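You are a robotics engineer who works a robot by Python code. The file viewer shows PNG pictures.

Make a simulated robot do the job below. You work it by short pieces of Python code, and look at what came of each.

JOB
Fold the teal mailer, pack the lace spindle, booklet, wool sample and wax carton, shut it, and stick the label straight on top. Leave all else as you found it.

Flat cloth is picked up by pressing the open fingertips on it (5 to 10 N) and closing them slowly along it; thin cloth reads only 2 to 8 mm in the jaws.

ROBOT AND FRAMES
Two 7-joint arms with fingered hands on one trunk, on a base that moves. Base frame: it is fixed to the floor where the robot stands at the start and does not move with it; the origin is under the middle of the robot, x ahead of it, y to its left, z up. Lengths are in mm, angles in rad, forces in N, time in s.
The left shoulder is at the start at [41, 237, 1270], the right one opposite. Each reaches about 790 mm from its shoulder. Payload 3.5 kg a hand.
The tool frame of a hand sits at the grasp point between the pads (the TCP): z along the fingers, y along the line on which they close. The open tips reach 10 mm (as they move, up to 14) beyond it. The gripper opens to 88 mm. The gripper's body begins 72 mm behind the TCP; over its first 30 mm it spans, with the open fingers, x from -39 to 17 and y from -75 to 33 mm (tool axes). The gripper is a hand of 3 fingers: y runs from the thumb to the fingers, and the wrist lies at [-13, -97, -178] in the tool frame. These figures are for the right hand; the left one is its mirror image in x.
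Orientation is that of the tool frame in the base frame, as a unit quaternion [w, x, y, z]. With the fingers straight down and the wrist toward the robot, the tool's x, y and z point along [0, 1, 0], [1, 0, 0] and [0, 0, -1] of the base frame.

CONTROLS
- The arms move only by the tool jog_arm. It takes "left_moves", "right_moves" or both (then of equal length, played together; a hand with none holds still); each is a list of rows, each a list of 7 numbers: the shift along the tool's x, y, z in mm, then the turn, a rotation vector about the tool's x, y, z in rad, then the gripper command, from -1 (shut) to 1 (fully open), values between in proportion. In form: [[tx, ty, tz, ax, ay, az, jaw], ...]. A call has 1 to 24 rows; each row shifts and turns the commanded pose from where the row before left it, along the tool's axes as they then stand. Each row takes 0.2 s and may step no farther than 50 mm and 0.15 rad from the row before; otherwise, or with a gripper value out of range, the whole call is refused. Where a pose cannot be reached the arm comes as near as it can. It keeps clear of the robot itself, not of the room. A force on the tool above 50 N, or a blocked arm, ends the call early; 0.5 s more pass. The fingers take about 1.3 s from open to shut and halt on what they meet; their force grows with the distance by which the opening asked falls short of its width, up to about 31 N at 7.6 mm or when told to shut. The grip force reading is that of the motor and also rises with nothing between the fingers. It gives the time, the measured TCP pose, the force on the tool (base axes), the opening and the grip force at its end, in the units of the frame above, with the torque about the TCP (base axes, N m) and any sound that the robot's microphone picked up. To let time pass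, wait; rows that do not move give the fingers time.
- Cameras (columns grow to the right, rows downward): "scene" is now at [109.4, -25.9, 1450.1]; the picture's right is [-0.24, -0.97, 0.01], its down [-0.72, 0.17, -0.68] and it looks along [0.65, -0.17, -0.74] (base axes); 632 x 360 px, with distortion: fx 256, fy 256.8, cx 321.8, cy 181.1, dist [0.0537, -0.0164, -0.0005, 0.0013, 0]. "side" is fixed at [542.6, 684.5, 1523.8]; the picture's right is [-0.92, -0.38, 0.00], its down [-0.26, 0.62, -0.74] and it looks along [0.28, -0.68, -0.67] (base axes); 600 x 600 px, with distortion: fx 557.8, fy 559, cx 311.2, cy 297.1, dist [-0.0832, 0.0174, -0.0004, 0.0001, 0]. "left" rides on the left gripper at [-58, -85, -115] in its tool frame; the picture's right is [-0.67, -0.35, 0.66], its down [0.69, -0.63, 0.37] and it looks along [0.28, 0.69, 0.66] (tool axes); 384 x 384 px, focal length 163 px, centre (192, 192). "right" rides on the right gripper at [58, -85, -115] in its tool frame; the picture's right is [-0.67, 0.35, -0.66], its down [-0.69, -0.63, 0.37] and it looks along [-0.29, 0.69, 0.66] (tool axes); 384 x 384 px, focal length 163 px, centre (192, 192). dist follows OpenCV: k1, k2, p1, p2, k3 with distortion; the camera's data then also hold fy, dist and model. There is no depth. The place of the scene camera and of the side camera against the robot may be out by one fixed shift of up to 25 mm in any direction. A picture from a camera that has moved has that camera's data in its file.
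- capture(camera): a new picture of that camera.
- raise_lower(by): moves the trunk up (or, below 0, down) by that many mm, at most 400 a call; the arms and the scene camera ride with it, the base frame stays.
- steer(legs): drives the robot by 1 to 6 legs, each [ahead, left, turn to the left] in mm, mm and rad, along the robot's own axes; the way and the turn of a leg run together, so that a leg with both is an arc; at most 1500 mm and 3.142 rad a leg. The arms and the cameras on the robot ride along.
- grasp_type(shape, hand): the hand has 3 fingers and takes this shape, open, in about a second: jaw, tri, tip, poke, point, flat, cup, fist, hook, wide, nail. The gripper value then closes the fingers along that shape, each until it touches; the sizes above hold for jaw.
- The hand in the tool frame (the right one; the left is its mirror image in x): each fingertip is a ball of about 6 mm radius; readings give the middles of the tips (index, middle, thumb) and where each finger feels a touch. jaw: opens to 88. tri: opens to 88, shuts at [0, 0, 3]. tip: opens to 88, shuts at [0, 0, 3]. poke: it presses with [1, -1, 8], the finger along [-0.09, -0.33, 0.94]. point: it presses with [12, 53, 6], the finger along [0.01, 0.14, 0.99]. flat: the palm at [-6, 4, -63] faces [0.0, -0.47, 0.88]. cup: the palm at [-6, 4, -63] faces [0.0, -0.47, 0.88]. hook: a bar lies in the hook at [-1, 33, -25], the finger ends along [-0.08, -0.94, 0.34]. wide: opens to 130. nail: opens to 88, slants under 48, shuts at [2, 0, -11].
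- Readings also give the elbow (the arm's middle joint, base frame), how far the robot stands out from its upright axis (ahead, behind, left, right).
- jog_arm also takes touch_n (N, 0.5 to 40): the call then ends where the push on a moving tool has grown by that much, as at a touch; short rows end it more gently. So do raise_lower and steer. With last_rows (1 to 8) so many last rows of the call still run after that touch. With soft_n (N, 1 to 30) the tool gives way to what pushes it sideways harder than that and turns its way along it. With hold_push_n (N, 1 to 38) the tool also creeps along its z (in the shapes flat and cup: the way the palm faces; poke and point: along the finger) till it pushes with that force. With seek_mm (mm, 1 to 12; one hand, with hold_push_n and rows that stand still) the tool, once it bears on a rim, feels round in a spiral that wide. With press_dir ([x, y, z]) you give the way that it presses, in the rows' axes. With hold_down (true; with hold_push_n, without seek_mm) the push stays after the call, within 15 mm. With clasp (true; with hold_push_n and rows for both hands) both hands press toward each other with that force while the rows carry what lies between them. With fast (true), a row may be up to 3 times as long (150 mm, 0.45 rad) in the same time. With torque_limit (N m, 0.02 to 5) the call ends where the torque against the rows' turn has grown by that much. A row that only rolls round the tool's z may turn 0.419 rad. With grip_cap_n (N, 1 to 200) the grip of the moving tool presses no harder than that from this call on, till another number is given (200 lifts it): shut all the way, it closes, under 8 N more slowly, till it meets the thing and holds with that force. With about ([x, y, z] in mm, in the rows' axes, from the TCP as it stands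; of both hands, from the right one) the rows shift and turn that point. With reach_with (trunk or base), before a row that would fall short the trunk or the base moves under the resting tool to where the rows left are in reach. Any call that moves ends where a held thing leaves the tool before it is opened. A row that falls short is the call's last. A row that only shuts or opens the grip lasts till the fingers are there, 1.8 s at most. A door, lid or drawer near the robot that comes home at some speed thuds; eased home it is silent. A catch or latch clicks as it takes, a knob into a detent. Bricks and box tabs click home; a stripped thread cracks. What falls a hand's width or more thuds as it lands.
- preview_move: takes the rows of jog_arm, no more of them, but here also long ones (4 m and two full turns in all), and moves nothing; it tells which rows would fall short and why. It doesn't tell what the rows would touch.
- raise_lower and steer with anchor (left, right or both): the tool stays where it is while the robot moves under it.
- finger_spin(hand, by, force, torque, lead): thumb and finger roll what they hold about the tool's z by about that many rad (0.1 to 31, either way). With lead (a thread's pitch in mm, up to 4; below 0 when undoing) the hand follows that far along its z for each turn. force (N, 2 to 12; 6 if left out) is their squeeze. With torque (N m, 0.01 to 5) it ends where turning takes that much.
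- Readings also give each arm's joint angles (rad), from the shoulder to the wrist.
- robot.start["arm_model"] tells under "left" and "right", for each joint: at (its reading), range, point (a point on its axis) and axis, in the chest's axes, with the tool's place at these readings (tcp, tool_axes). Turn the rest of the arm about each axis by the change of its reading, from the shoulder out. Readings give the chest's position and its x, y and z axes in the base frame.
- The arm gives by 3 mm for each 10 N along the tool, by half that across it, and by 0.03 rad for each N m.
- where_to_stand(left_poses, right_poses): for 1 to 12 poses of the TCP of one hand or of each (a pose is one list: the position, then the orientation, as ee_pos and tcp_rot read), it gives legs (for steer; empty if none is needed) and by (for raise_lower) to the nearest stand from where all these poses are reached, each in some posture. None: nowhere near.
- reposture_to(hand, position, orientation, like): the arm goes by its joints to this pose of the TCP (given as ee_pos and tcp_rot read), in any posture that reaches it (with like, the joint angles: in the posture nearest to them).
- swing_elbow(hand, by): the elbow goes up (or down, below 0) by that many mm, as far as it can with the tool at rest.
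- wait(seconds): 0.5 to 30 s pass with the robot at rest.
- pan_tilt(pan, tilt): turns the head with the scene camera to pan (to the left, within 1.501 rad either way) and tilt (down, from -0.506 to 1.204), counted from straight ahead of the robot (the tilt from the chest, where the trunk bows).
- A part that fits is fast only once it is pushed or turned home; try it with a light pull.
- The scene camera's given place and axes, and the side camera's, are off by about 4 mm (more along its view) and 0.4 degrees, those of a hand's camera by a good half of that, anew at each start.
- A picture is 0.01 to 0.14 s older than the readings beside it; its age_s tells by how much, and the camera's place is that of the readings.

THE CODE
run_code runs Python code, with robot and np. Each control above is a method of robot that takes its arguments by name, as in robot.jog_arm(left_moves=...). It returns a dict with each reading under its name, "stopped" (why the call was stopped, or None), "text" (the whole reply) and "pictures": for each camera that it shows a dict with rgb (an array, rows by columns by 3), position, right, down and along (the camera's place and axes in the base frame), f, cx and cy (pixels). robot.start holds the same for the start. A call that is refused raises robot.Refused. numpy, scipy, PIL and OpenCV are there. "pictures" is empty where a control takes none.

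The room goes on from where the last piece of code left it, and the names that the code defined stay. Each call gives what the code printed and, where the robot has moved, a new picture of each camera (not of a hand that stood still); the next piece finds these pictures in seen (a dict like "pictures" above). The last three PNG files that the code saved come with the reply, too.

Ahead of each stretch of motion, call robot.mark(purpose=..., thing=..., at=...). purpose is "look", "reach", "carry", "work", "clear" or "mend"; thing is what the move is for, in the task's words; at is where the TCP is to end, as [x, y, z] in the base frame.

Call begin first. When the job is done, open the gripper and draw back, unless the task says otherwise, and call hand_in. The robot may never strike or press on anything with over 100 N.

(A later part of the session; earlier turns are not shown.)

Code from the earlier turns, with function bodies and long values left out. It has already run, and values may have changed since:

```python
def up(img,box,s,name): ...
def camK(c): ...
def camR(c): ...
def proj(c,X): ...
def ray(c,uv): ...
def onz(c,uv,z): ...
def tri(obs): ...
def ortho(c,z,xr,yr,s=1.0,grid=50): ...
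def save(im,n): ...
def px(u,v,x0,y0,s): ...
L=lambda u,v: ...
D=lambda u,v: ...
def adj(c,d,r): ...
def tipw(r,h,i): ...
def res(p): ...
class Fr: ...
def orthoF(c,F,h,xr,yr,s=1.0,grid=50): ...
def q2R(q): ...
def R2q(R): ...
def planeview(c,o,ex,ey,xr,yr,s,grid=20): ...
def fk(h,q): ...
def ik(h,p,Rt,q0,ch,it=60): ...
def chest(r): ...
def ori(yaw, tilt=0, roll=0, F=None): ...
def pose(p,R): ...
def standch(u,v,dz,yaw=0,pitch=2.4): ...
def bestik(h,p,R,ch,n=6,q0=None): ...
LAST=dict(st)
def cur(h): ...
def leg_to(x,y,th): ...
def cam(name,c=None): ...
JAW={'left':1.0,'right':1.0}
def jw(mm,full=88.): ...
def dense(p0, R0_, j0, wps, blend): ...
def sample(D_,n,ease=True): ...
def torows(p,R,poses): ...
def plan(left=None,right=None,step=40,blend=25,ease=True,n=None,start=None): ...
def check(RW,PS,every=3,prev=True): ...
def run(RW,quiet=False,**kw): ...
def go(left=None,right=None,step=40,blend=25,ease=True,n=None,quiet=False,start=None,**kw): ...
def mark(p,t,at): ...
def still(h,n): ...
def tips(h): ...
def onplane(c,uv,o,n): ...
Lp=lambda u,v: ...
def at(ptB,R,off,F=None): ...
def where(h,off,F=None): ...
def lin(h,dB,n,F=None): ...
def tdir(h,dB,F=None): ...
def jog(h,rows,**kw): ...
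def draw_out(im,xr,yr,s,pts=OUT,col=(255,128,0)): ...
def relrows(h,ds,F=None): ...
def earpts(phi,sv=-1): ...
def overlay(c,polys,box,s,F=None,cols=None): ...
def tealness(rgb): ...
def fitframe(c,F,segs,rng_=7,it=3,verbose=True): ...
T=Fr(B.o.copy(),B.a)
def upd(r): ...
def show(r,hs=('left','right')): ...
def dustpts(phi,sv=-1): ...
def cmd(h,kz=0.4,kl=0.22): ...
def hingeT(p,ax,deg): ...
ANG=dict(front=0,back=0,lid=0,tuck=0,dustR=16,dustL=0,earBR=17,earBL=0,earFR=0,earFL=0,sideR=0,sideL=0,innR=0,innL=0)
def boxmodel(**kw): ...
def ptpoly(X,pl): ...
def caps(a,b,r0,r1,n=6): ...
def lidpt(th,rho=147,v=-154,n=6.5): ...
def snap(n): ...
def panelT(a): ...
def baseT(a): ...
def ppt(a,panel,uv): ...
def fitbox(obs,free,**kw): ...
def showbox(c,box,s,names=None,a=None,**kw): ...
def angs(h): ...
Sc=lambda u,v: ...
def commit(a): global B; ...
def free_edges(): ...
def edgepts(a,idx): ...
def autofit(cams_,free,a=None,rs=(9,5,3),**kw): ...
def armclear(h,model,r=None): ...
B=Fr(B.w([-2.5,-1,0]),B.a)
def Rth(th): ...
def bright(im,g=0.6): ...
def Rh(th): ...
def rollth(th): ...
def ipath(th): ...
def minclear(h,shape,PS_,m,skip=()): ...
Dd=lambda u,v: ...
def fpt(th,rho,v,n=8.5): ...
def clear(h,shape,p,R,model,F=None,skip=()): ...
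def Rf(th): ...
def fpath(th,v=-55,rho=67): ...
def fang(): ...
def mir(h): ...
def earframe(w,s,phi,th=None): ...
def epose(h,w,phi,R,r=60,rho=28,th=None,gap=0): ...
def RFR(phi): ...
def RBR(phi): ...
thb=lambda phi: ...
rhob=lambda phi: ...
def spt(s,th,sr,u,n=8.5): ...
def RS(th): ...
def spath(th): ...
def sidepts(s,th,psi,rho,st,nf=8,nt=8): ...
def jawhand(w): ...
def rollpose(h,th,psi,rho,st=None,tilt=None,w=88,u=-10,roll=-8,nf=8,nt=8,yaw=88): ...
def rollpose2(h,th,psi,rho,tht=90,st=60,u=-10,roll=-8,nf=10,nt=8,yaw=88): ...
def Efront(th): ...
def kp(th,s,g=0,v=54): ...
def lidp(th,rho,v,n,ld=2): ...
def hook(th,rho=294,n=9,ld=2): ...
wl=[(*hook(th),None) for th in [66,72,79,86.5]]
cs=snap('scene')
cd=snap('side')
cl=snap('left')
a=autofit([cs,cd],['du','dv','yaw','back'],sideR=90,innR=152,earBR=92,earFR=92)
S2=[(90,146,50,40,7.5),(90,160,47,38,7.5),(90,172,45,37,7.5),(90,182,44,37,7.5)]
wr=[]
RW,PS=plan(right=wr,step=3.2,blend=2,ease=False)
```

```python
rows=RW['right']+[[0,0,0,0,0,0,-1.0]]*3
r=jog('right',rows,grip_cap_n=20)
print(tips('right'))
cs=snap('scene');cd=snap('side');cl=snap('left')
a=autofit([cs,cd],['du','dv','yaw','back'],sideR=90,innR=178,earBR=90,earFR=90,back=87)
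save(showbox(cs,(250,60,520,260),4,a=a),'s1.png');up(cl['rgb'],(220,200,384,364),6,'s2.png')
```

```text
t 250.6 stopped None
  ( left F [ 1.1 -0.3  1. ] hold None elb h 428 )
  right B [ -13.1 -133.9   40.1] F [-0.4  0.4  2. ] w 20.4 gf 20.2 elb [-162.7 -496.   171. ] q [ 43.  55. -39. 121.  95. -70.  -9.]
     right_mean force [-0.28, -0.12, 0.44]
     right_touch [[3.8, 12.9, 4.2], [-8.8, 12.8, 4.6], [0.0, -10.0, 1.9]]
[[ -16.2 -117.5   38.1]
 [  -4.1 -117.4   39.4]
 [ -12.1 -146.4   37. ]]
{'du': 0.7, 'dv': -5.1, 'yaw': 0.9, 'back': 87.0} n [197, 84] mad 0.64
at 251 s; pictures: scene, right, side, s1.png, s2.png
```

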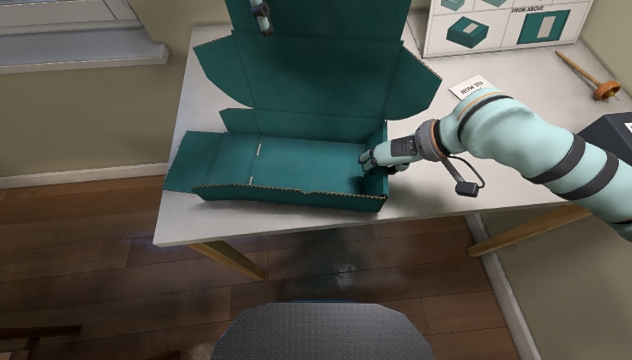

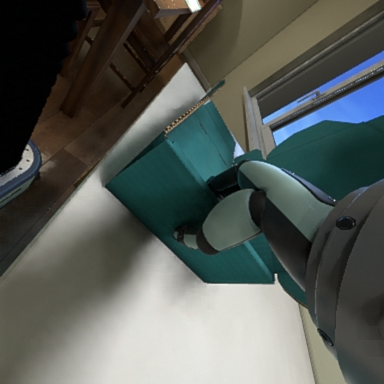

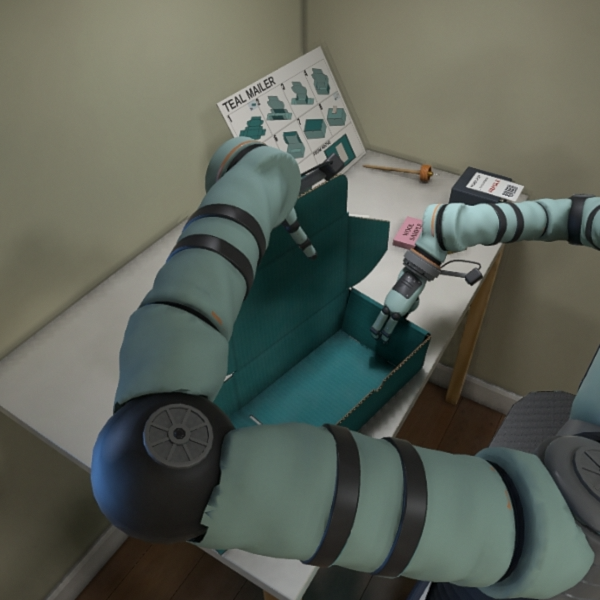

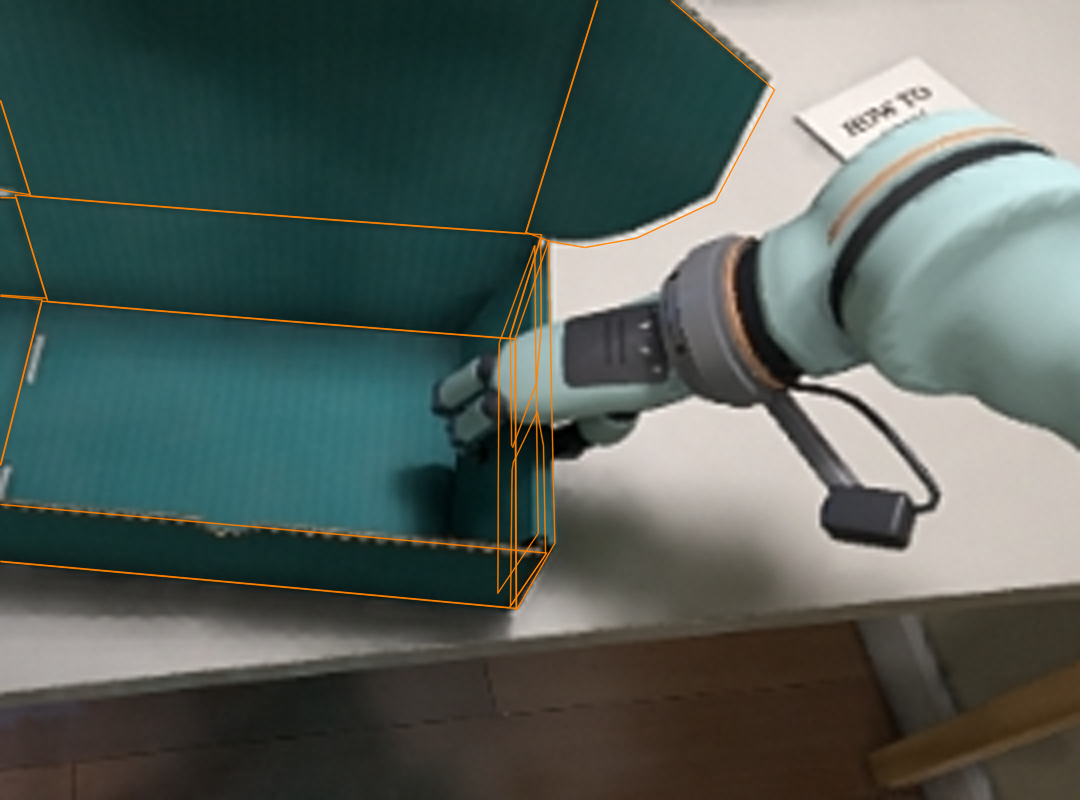

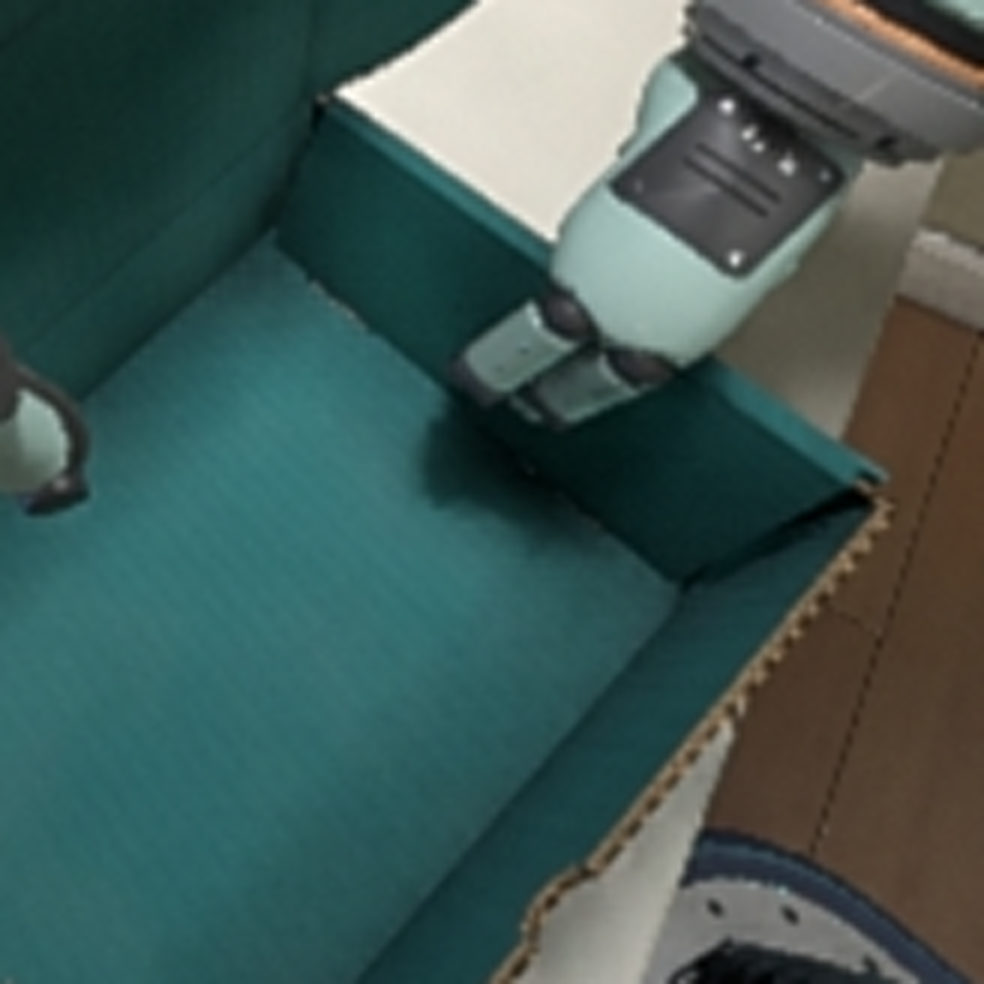

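```python
r=jog('right',[[0,0,0,0,0,0,-1.0]]*5,grip_cap_n=200)
print(LAST['text'].split('head pan')[1]);print(tips('right'))
cs=snap('scene');cd=snap('side');cl=snap('left')
a=autofit([cs,cd],['du','dv','yaw','back','sideR'],sideR=90,innR=170,earBR=90,earFR=90,back=87)
save(showbox(cs,(150,100,420,230),4,a=a),'s1.png');save(showbox(cl,(160,180,384,384),5,a=a,names=['innR','sideR','base']),'s2.png')
```

```text
t 252.1 stopped None
  ( left F [ 0.1 -0.1  0.5] hold None elb h 429 )
  right B [ -13.  -133.7   39.6] F [-0.5  0.8  0.4] w 14.5 gf 22.8 elb [-162.7 -496.   171. ] q [ 43.  55. -39. 121.  95. -70.  -9.]
     right_mean force [-0.39, -0.21, 0.87]
     right_touch [[2.9, 7.1, -0.1], [-9.8, 6.9, 1.7], [-0.5, -2.0, 0.2]]
, tilt: [-0.002, 0.922]
stops so far: 1
[[ -14.7 -124.1   39.6]
 [  -4.1 -122.6   40.8]
 [ -12.8 -138.9   39.5]]
{'du': 2.9, 'dv': 1.4, 'yaw': 0.4, 'back': 87.4, 'sideR': 88.4} n [191, 85] mad 0.68
at 252 s; pictures: scene, right, side, s1.png, s2.png
```

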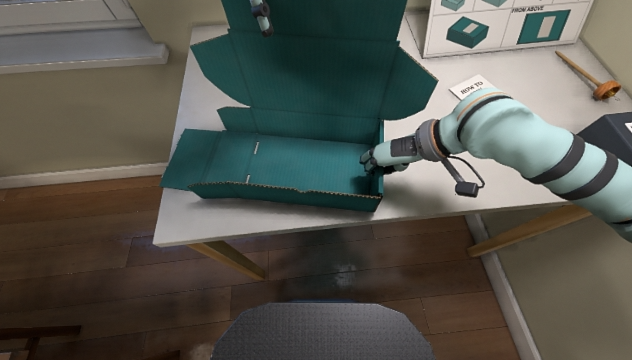

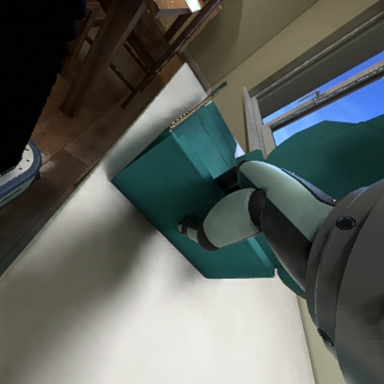

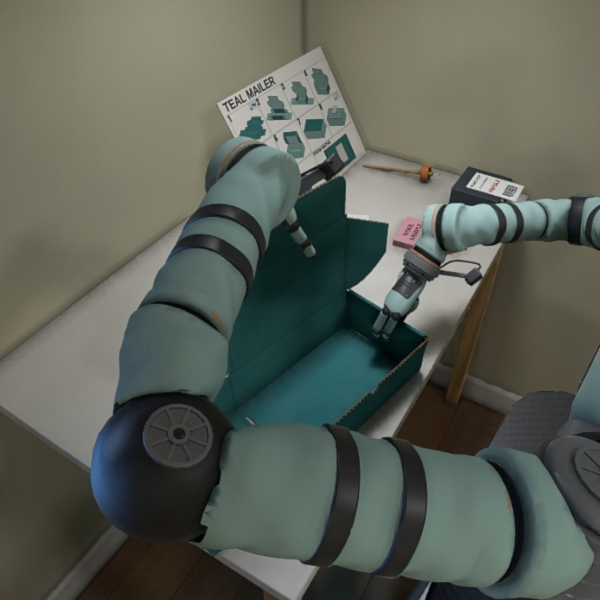

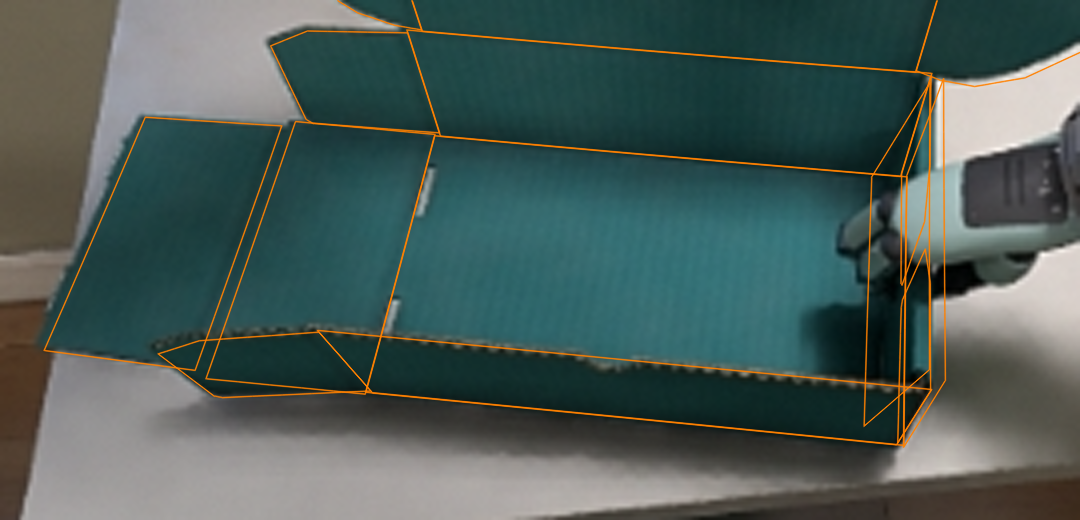

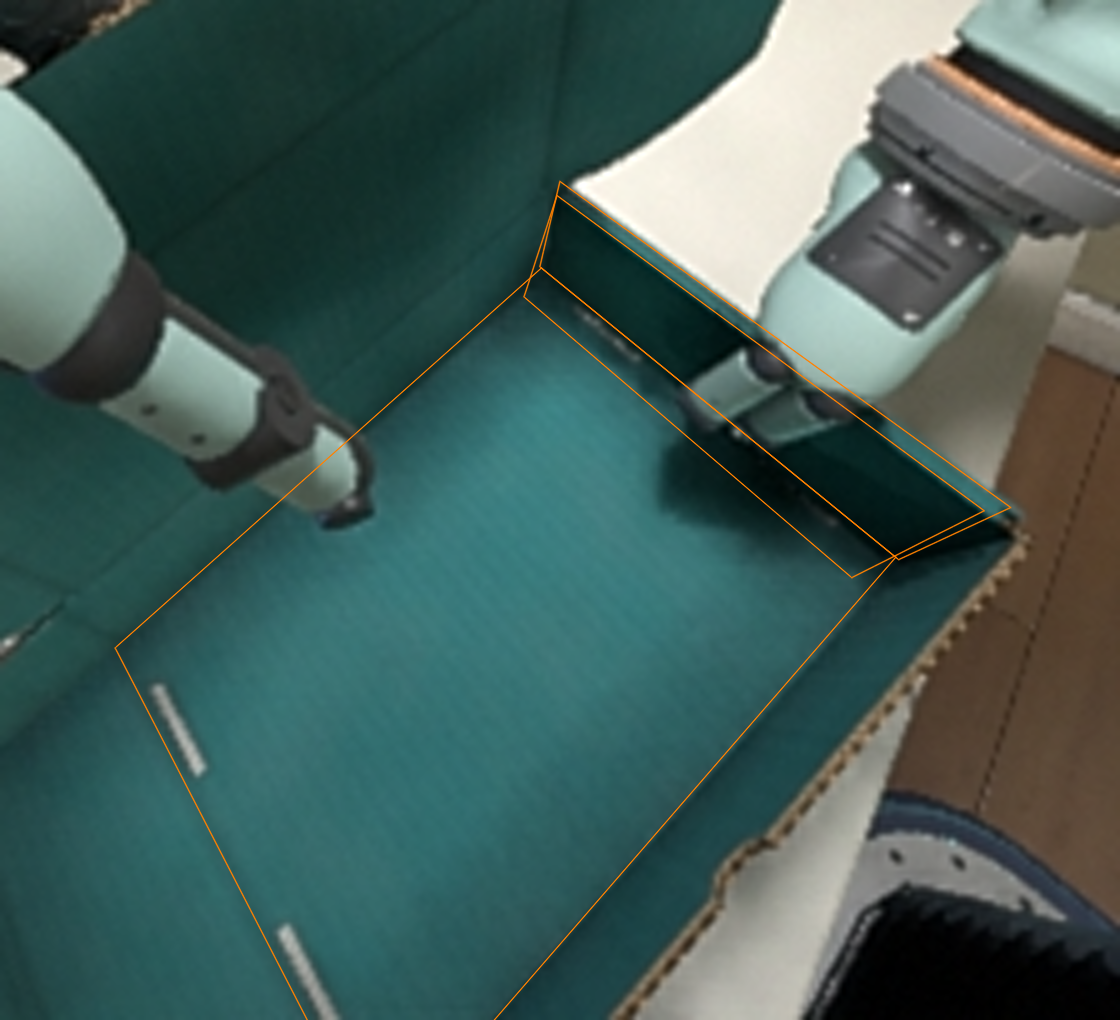

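```python
print([k for k in LAST if k not in('text','pictures')])
mark('work','teal mailer right inner wall',cur('right')[0]+[0,0,-3])
r=jog('right',[[0,0,0,0,0,0,-1.0]]*7,hold_push_n=14,press_dir=tdir('right',[0,0,-1]))
print(LAST['text'].split('head pan')[1]);print(tips('right'))
cl=snap('left');cd=snap('side')
up(cl['rgb'],(250,200,384,320),8,'s2.png');up(cd['rgb'],(320,270,440,390),8,'s1.png')
```

```text
['stopped', 't', 'left_ee_pos', 'left_tcp_rot', 'left_contact_force', 'left_torque', 'left_grip_width', 'left_finger_force', 'left_shape', 'left_fingertips', 'left_joint angles', 'left_elbow', 'right_ee_pos', 'right_tcp_rot', 'right_contact_force', 'right_torque', 'right_grip_width', 'right_finger_force', 'right_shape', 'right_fingertips', 'right_joint angles', 'right_elbow', 'trunk travel left (down, up)', 'robot x, y, heading', 'stands out', 'chest position', 'chest axes', 'head pan, tilt', 'arm_model', 'the right forearm leant on something, up to 74 N', 'stops so far', 'the right forearm leant on something, up to 10 N', "left joints allow a turn about the tool's z of", "right joints allow a turn about the tool's z of", 'stopped in row 8 (right hand)', 'stopped in row 6 (right hand)', 'stopped in row 9 (right hand)', 'stopped in row 7 (right hand)', 'left hand out of reach, approached as far as the arm can', 'stopped in row 5 (right hand)', 'left_mean force', 'right_mean force', 'right_touch']
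t 254.4 stopped None
  ( left F [ 0.1 -0.1  0. ] hold None elb h 428 )
  right B [ -12.7 -134.8   37.5] F [-1.  -1.  15.3] w 9.1 gf 30.6 elb [-163.2 -497.   170.5] q [ 42.  55. -39. 121.  94. -70. -10.]
     right_mean force [-1.15, -1.32, 11.97]
     right_touch [[5.1, 6.1, 2.1], [-7.1, 7.6, 1.8], [0.3, -3.0, 1.1]]
, tilt: [-0.002, 0.922]
stops so far: 1
[[ -16.9 -125.6   34.5]
 [  -5.2 -124.9   36.9]
 [ -12.4 -140.8   35.7]]
at 254 s; pictures: scene, side, s2.png, s1.png
```

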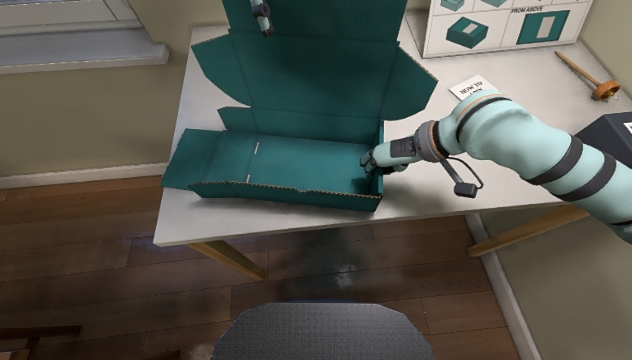

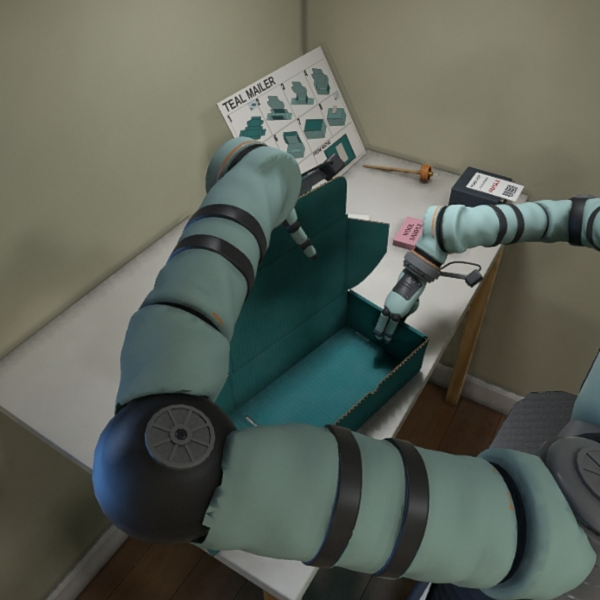

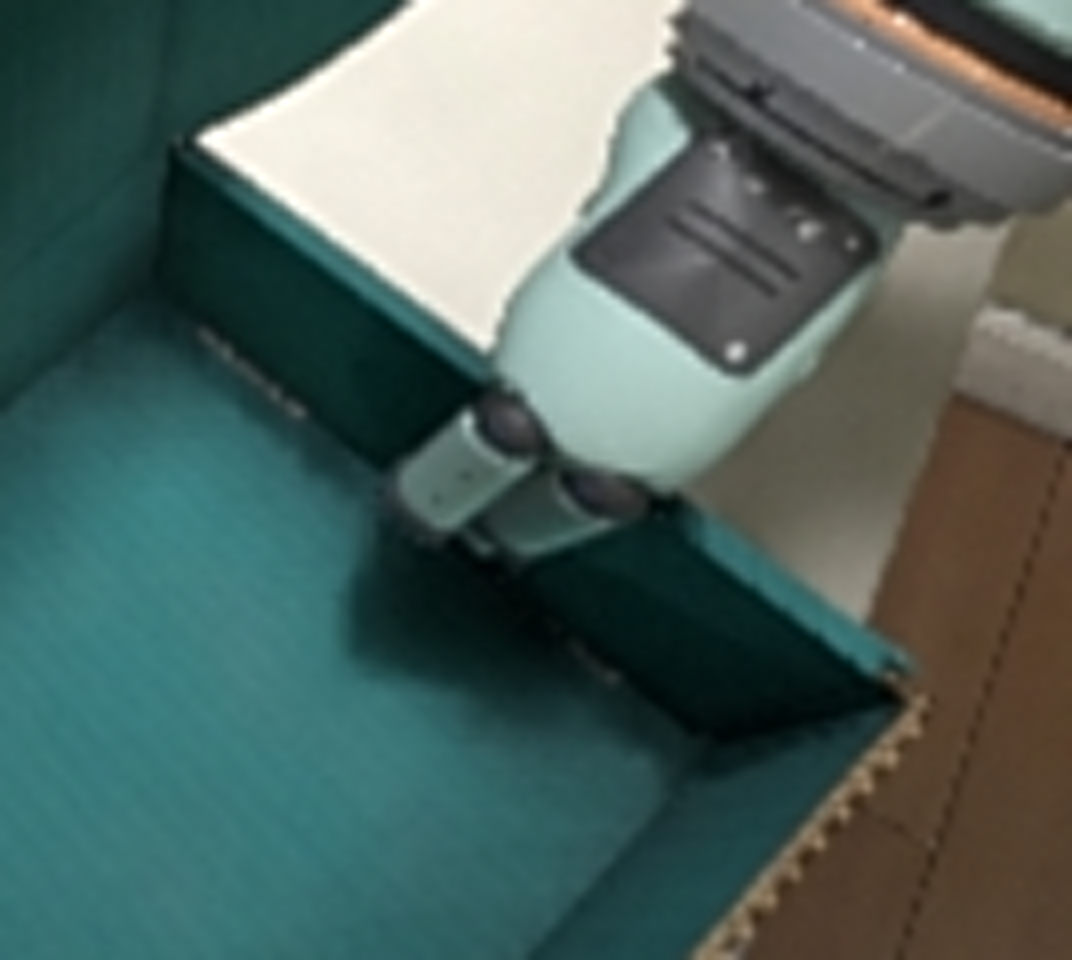

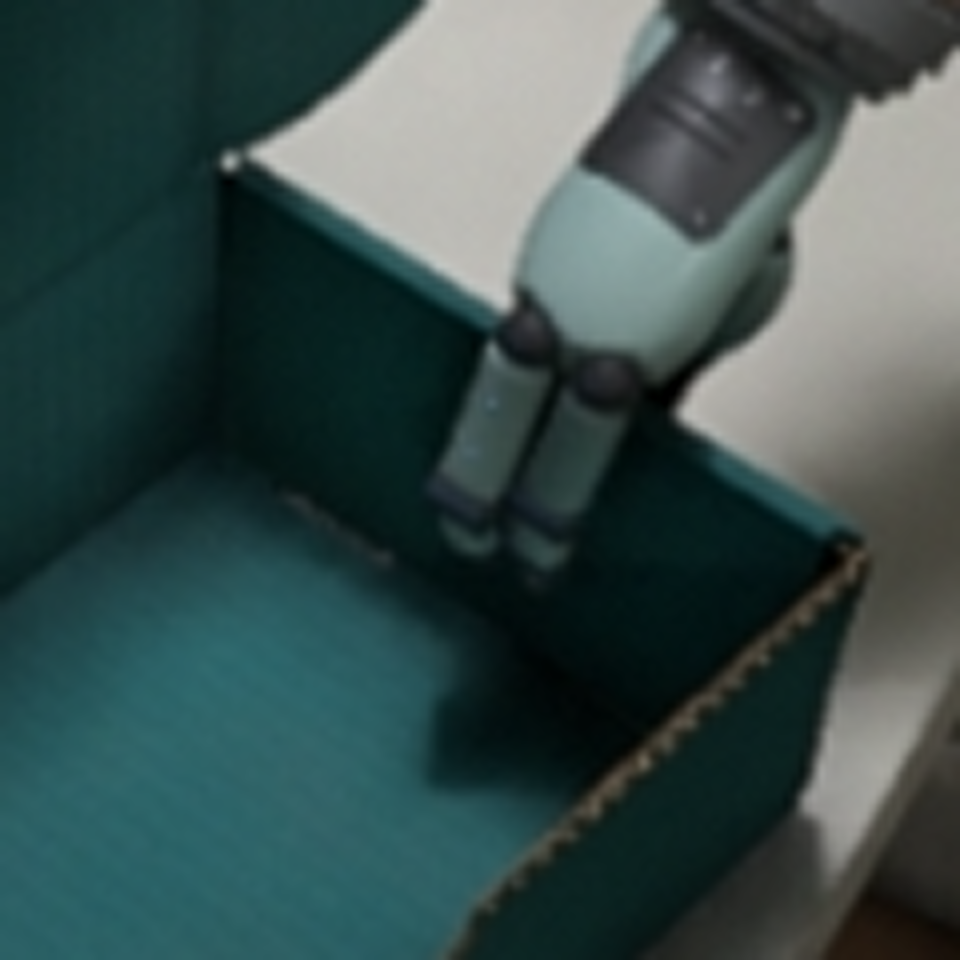

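```python
print({k:LAST[k] for k in LAST if 'leant' in k})
r=jog('right',[[0,0,0,0,0,0,-1.0]]*12,hold_push_n=24,grip_cap_n=8,press_dir=tdir('right',[0,0,-1]))
print(LAST['text'].split('right_ee_pos')[1]);print(tips('right'))
cl=snap('left');cd=snap('side')
up(cl['rgb'],(250,200,384,320),8,'s2.png');up(cd['rgb'],(320,270,440,390),8,'s1.png')
```

```text
{'the right forearm leant on something, up to 74 N': '', 'the right forearm leant on something, up to 10 N': ''}
t 257.1 stopped None
  >> heard: click, click
  ( left F [ 0.5 -1.2  0.4] hold None elb h 425 )
  right B [ -13.8 -133.9   15.7] F [ 1.7  0.7 21.6] w 10.8 gf 7.7 elb [-166.5 -491.8  155.9] q [ 41.  53. -40. 118.  92. -69. -12.]
     right_mean force [-0.31, 0.93, 14.02]
     right_touch [[3.7, 6.4, 2.3], [-9.1, 4.5, 1.5], [-1.7, -4.4, 2.2]]
: [677.6, 12.4, 818.2]
right_tcp_rot: [0.075, 0.18, 0.98, 0.024]
right_contact_force: [1.8, 0.0, 21.6]
right_mean force: [0.05, 0.98, 14.02]
right_torque: [-0.07, 0.37, -0.11]
right_grip_width: 10.8
right_finger_force: 7.7
right_shape: jaw
right_fingertips: [[3.9, 8.2, 1.9], [-8.4, 9.9, 2.1], [-1.6, -7.7, 2.2]]
right_touch: [[3.7, 6.4, 2.3], [-9.1, 4.5, 1.5], [-1.7, -4.4, 2.2]]
right_joint angles: [0.707, 0.93, -0.696, 2.068, 1.606, -1.199, -0.208]
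right_elbow: [405.8, -266.0, 958.4]
right joints allow a turn about the tool's z of: [2.269, -4.189]
trunk travel left (down, up): [-196.0, 258.0]
robot x, y, heading: [295.1, 226.0, -0.256]
stands out: [584.0, 249.0, 479.0, 520.0]
chest position: [316.1, 221.7, 1117.8]
chest axes: [[0.9511, -0.253, -0.1772], [0.257, 0.9664, -0.0005], [0.1713, -0.0451, 0.9842]]
head pan, tilt: [-0.002, 0.922]
heard: click, click
stops so far: 1
[[ -17.5 -125.6   13.9]
 [  -5.3 -123.9   15.5]
 [ -11.8 -141.4   13.1]]
at 257 s; pictures: scene, right, side, s2.png, s1.png
```

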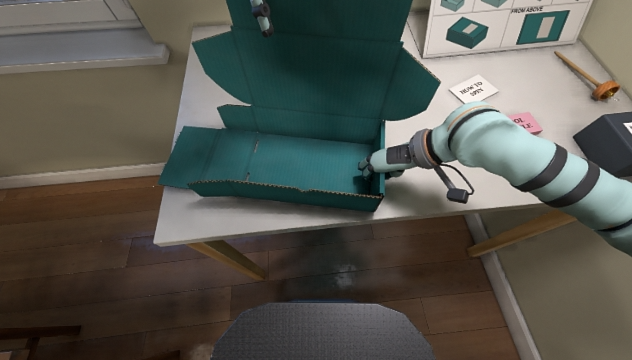

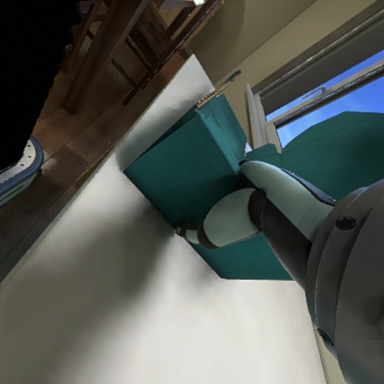

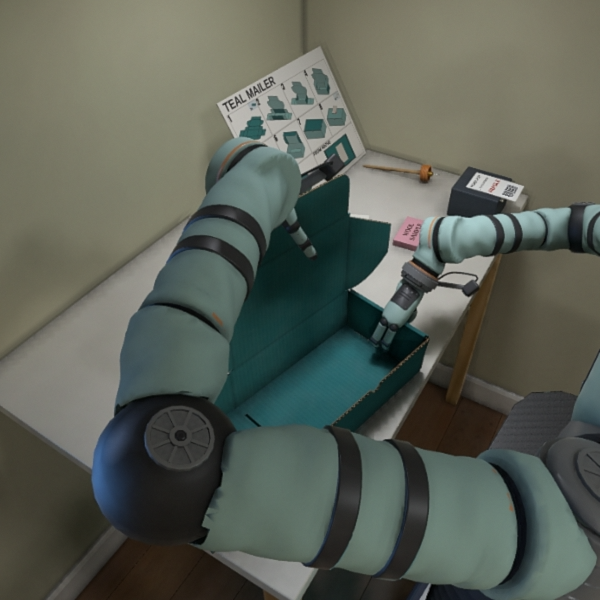

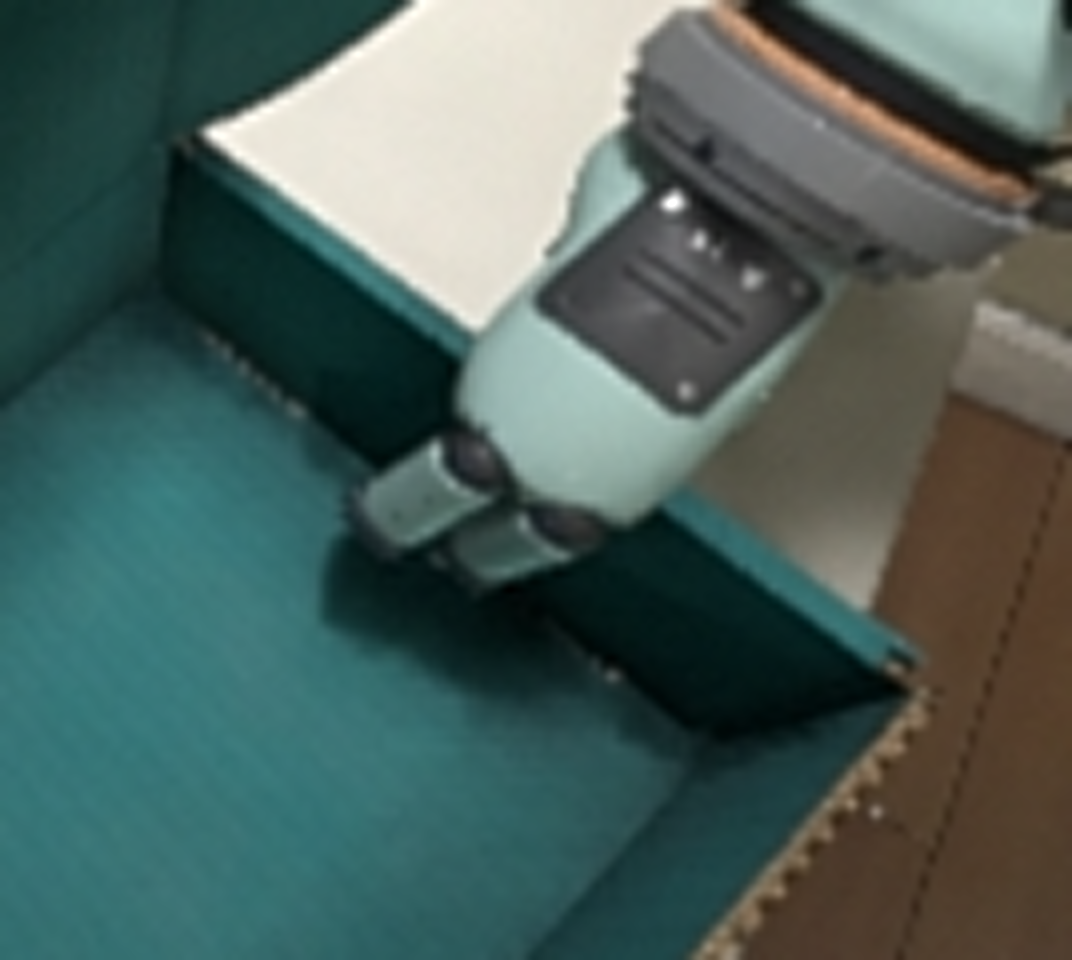

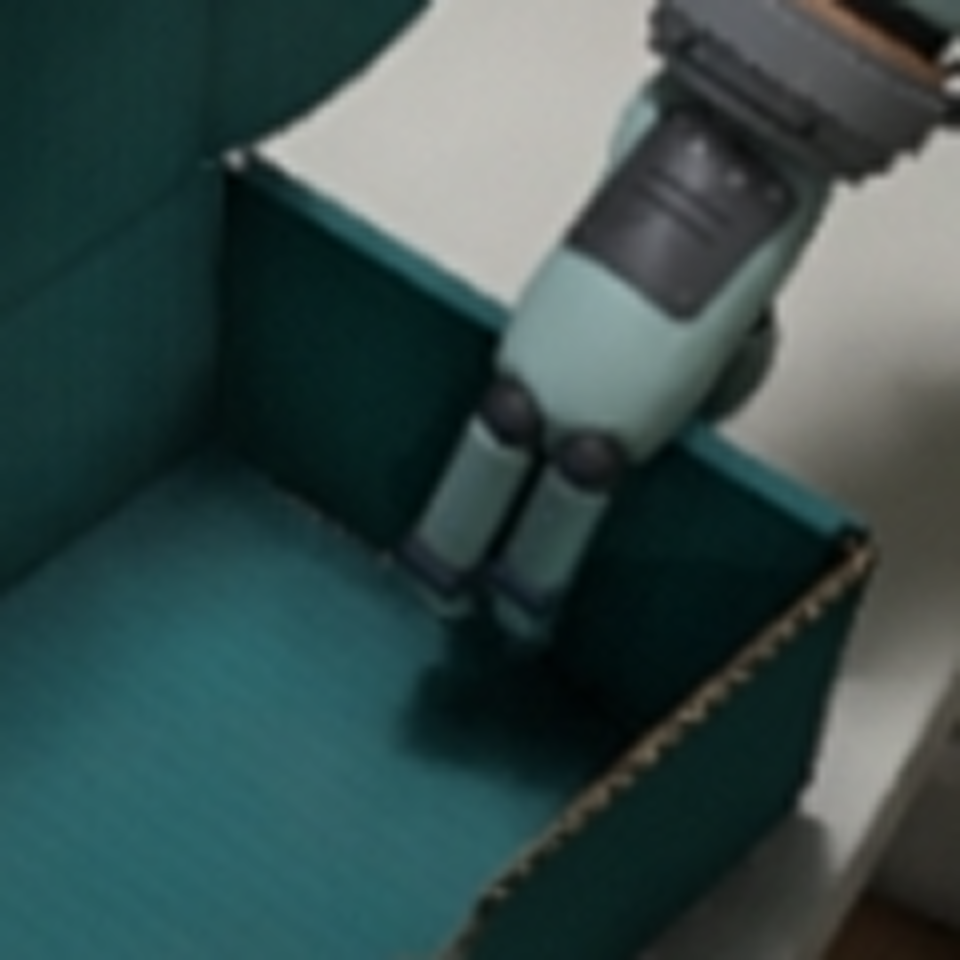

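```python
ANG.update(sideR=90,innR=180,earBR=90,earFR=90,back=87,front=87)
p0,R0l=cur('left')
Rl=ori(-80,4,-14);pl=B.w([40,330,120])
wl=[(p0+B.d([14,0,10]),R0l,None),(p0+B.d([14,10,48]),R0l,None),(B.w([45,200,320]),ori(-40,0,-24),None),(B.w([20,320,220]),ori(-70,2,-16),None),(pl,Rl,None)]
pr,Rr=cur('right')
RW,PS=plan(left=wl,step=48,blend=20)
n=len(RW['left']);print(n);check(RW,PS,2)
print(minclear('left','jaw',PS['left'][1:],boxmodel()))
Bn=Fr(T.w([-68,73,0]),T.a+np.radians(-4))
print(clear('left','flat',pl,Rl,boxmodel(),F=Bn),Bn.l(pl))
```

```text
12
left 1 tcp [ 66.6  56.2 344. ] err 0 q [110.  67. -72.  98. 126. -67.  65.] elb [-194.2  372.7  435.6] wr [  1.2 171.4 497.8]
left 3 tcp [ 53.  147.  329.1] err 0 q [100.  75. -65.  92. 145. -76.  33.] elb [-224.2  409.5  406.6] wr [ 15.5 271.7 484.8]
left 5 tcp [ 39.4 226.8 297.6] err 0 q [ 91.  78. -61.  83. 159. -91.   9.] elb [-239.8  425.7  384.4] wr [ 28.9 353.3 456. ]
left 7 tcp [ 26.1 290.9 244.3] err 0 q [  74.   74.  -42.   75.  162. -112.   -4.] elb [-238.1  431.8  328.9] wr [ 37.9 412.5 406.3]
left 9 tcp [ 30.  325.  170.2] err 0 q [  64.   65.  -31.   64.  160. -126.  -15.] elb [-222.8  418.1  275.5] wr [ 57.6 442.3 333.4]
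left 11 tcp [ 40. 330. 120.] err 0 q [  63.   59.  -31.   56.  156. -128.  -24.] elb [-208.2  401.7  252.3] wr [ 73.9 446.8 282.5]
every row is in reach
left fingertips at the last pose, as now bent (base frame): [[881.0, 376.0, 925.0], [894.0, 373.0, 920.0], [904.0, 473.0, 918.0]]
{'palm': '65 tuck', 'wrist': '99 tuck', 'cam': '158 tuck', 'index': '8 tuck', 'middle': '10 tuck', 'thumb': '65 tuck'}
{'palm': '72 dustL', 'wrist': '127 dustL', 'cam': '165 dustL', 'index': '16 dustL', 'middle': '32 dustL', 'thumb': '37 dustL'} [106.8 292.  120. ]
at 257 s; pictures: scene, side
```

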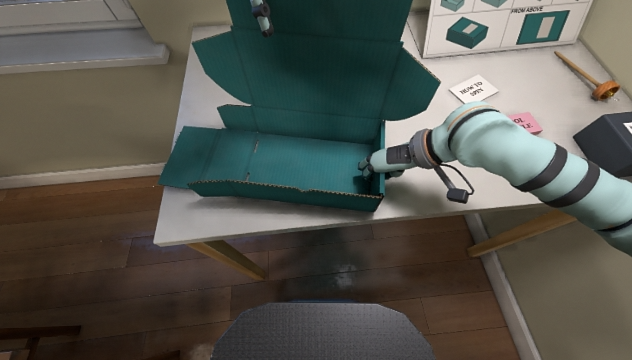

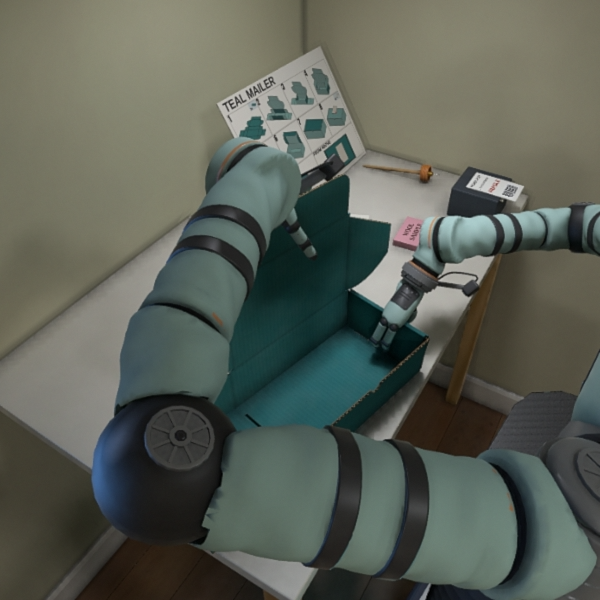

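```python
Rl=ori(-84,0,-12,F=Bn);pl=Bn.w([70,335,55])
wl=[(p0+B.d([14,0,10]),R0l,None),(p0+B.d([14,10,48]),R0l,None),(B.w([35,210,320]),ori(-40,0,-20),None),(B.w([0,330,200]),ori(-66,0,-14),None),(pl,Rl,None)]
RW,PS=plan(left=wl,step=48,blend=20);n=len(RW['left']);check(RW,PS,4,prev=False)
print(minclear('left','jaw',PS['left'][1:],boxmodel()))
d=Rr.T@(pr+[0,0,0.5]-cmd('right')[0])
RW['right']=[[*(d/2),0,0,0,-1.0]]*2+[[0,0,0,0,0,0,-1.0]]*(n-2)
mark('clear','teal mailer lid',pl)
r=run(RW,grip_cap_n=22)
cs=snap('scene');cd=snap('side')
a=autofit([cs,cd],['du','dv','yaw','back','lid','front'],du=2,dv=2)
save(showbox(cs,(150,60,450,240),3.6,a=a),'s1.png') if False else save(showbox(cs,(150,60,450,240),4,a=a),'s1.png')
```

```text
left 3 tcp [ 47.2 149.2 329.8] err 0 q [101.  77. -65.  95. 143. -76.  35.] elb [-231.2  412.8  410.9] wr [  4.4 267.9 488.8]
left 7 tcp [  9.2 298.4 231.6] err 0 q [ 79.  84. -58.  83. 162. -96. -13.] elb [-272.4  446.7  362.1] wr [ 10.6 413.1 398.9]
left 11 tcp [ -2.6 362.8  71.2] err 0 q [  58.   74.  -49.   69.  156. -102.  -42.] elb [-264.9  443.2  276.8] wr [ 19.2 469.7 242.2]
left 12 tcp [ -3.  366.9  55. ] err 0 q [  57.   72.  -49.   67.  155. -102.  -45.] elb [-262.2  440.6  268.5] wr [ 20.1 473.2 226.3]
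{'palm': '66 tuck', 'wrist': '100 tuck', 'cam': '159 tuck', 'index': '9 tuck', 'middle': '11 tuck', 'thumb': '65 tuck'}
t 260.9 stopped None
  left B [ -1.7 365.6  57.4] F [-0.4  0.1 -0.5] w 86.5 gf 0.1 elb [-263.   443.5  287.4] q [ 59.  75. -56.  69. 157. -98. -47.]
  right B [ -13.1 -134.    17.1] F [ 0.3 -1.5  3. ] w 6.7 gf 22.1 elb [-169.5 -490.4  161.7] q [ 41.  54. -40. 118.  92. -69. -12.]
     right_touch [[6.9, 5.6, 1.5], [-8.8, 4.7, 2.1], [-0.5, -4.8, 2.5]]
{'du': -5.6, 'dv': -1.6, 'yaw': 2.4, 'back': 85.6, 'lid': 3.4, 'front': 87.5} n [205, 213] mad 0.62
at 261 s; pictures: scene, right, left, side, s1.png
```

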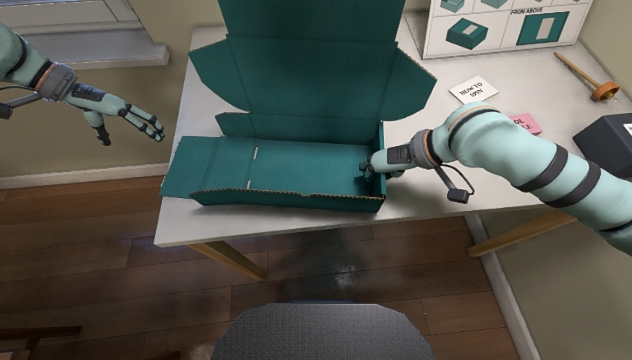

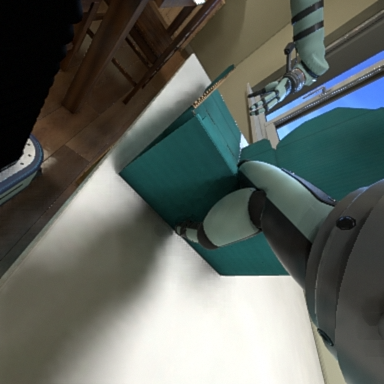

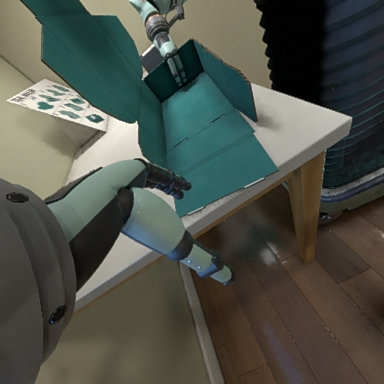

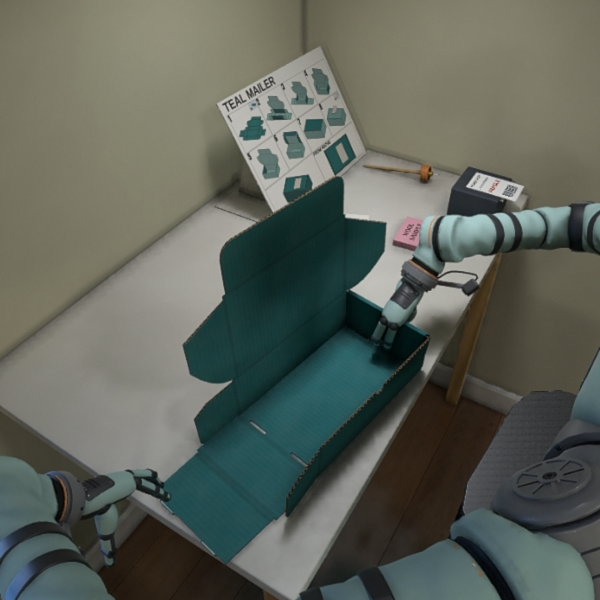

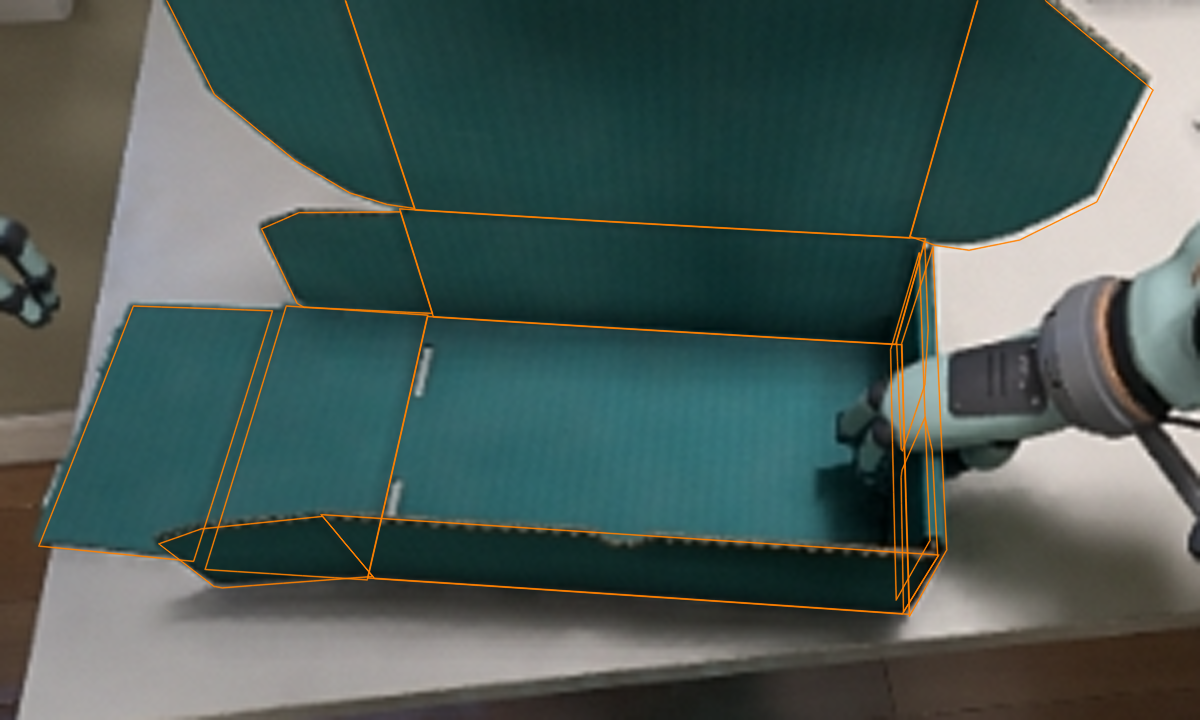

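```python
commit(a)
pr,Rr=cur('right');pr2=Bn.w(B.l(pr));Rr2=Bn.R@B.R.T@Rr
print(B.l(pr2)-B.l(pr))
RW,PS=plan(right=[(pr2,Rr2,-1.0)],step=9)
check(RW,PS,3,prev=False)
mark('carry','teal mailer',pr2)
r=run(RW)
cs=snap('scene');cd=snap('side')
o=B.l(Bn.o)
a=autofit([cs,cd],['du','dv','yaw','back','lid','front'],du=o[0],dv=o[1],yaw=np.degrees(Bn.a-B.a),rs=(12,7,4,3))
commit(a)
edge=[B.l(T.w([[-176,-200,-2],[-176,358,-2],[200,358,-2]]))]
m=boxmodel();save(overlay(cs,edge+list(m.values()),(130,60,430,260),4),'s1.png');save(overlay(cd,edge+list(m.values()),(100,330,400,600),4),'s2.png')
```

```text
frame in table [-58.3  46.9   0. ] -10.4
[ 1.  23.3  0. ]
right 2 tcp [ -12.1 -112.1   17.1] err 0 q [ 44.  50. -42. 115.  96. -71. -18.] elb [-165.6 -465.5  157.9] wr [ -15.9 -222.   187.6]
t 262.1 stopped None
  ( left F [-0.2  0.3  0.2] hold None elb h 287 )
  right B [ -12.5 -111.2   16.7] F [-0.8 -0.3  1.6] w 7.5 gf 22.5 elb [-166.3 -465.2  161.3] q [ 45.  50. -43. 115.  96. -71. -17.]
     right_touch [[1.0, 5.4, 2.4], [-8.8, 5.9, 2.1], [-1.4, -5.4, 2.4]]
{'du': -15.3, 'dv': 14.0, 'yaw': 6.9, 'back': 85.6, 'lid': 2.7, 'front': 88.3} n [201, 199] mad 0.62
frame in table [-69.6  73.3   0. ] -3.5
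at 262 s; pictures: scene, right, side, s1.png, s2.png
```

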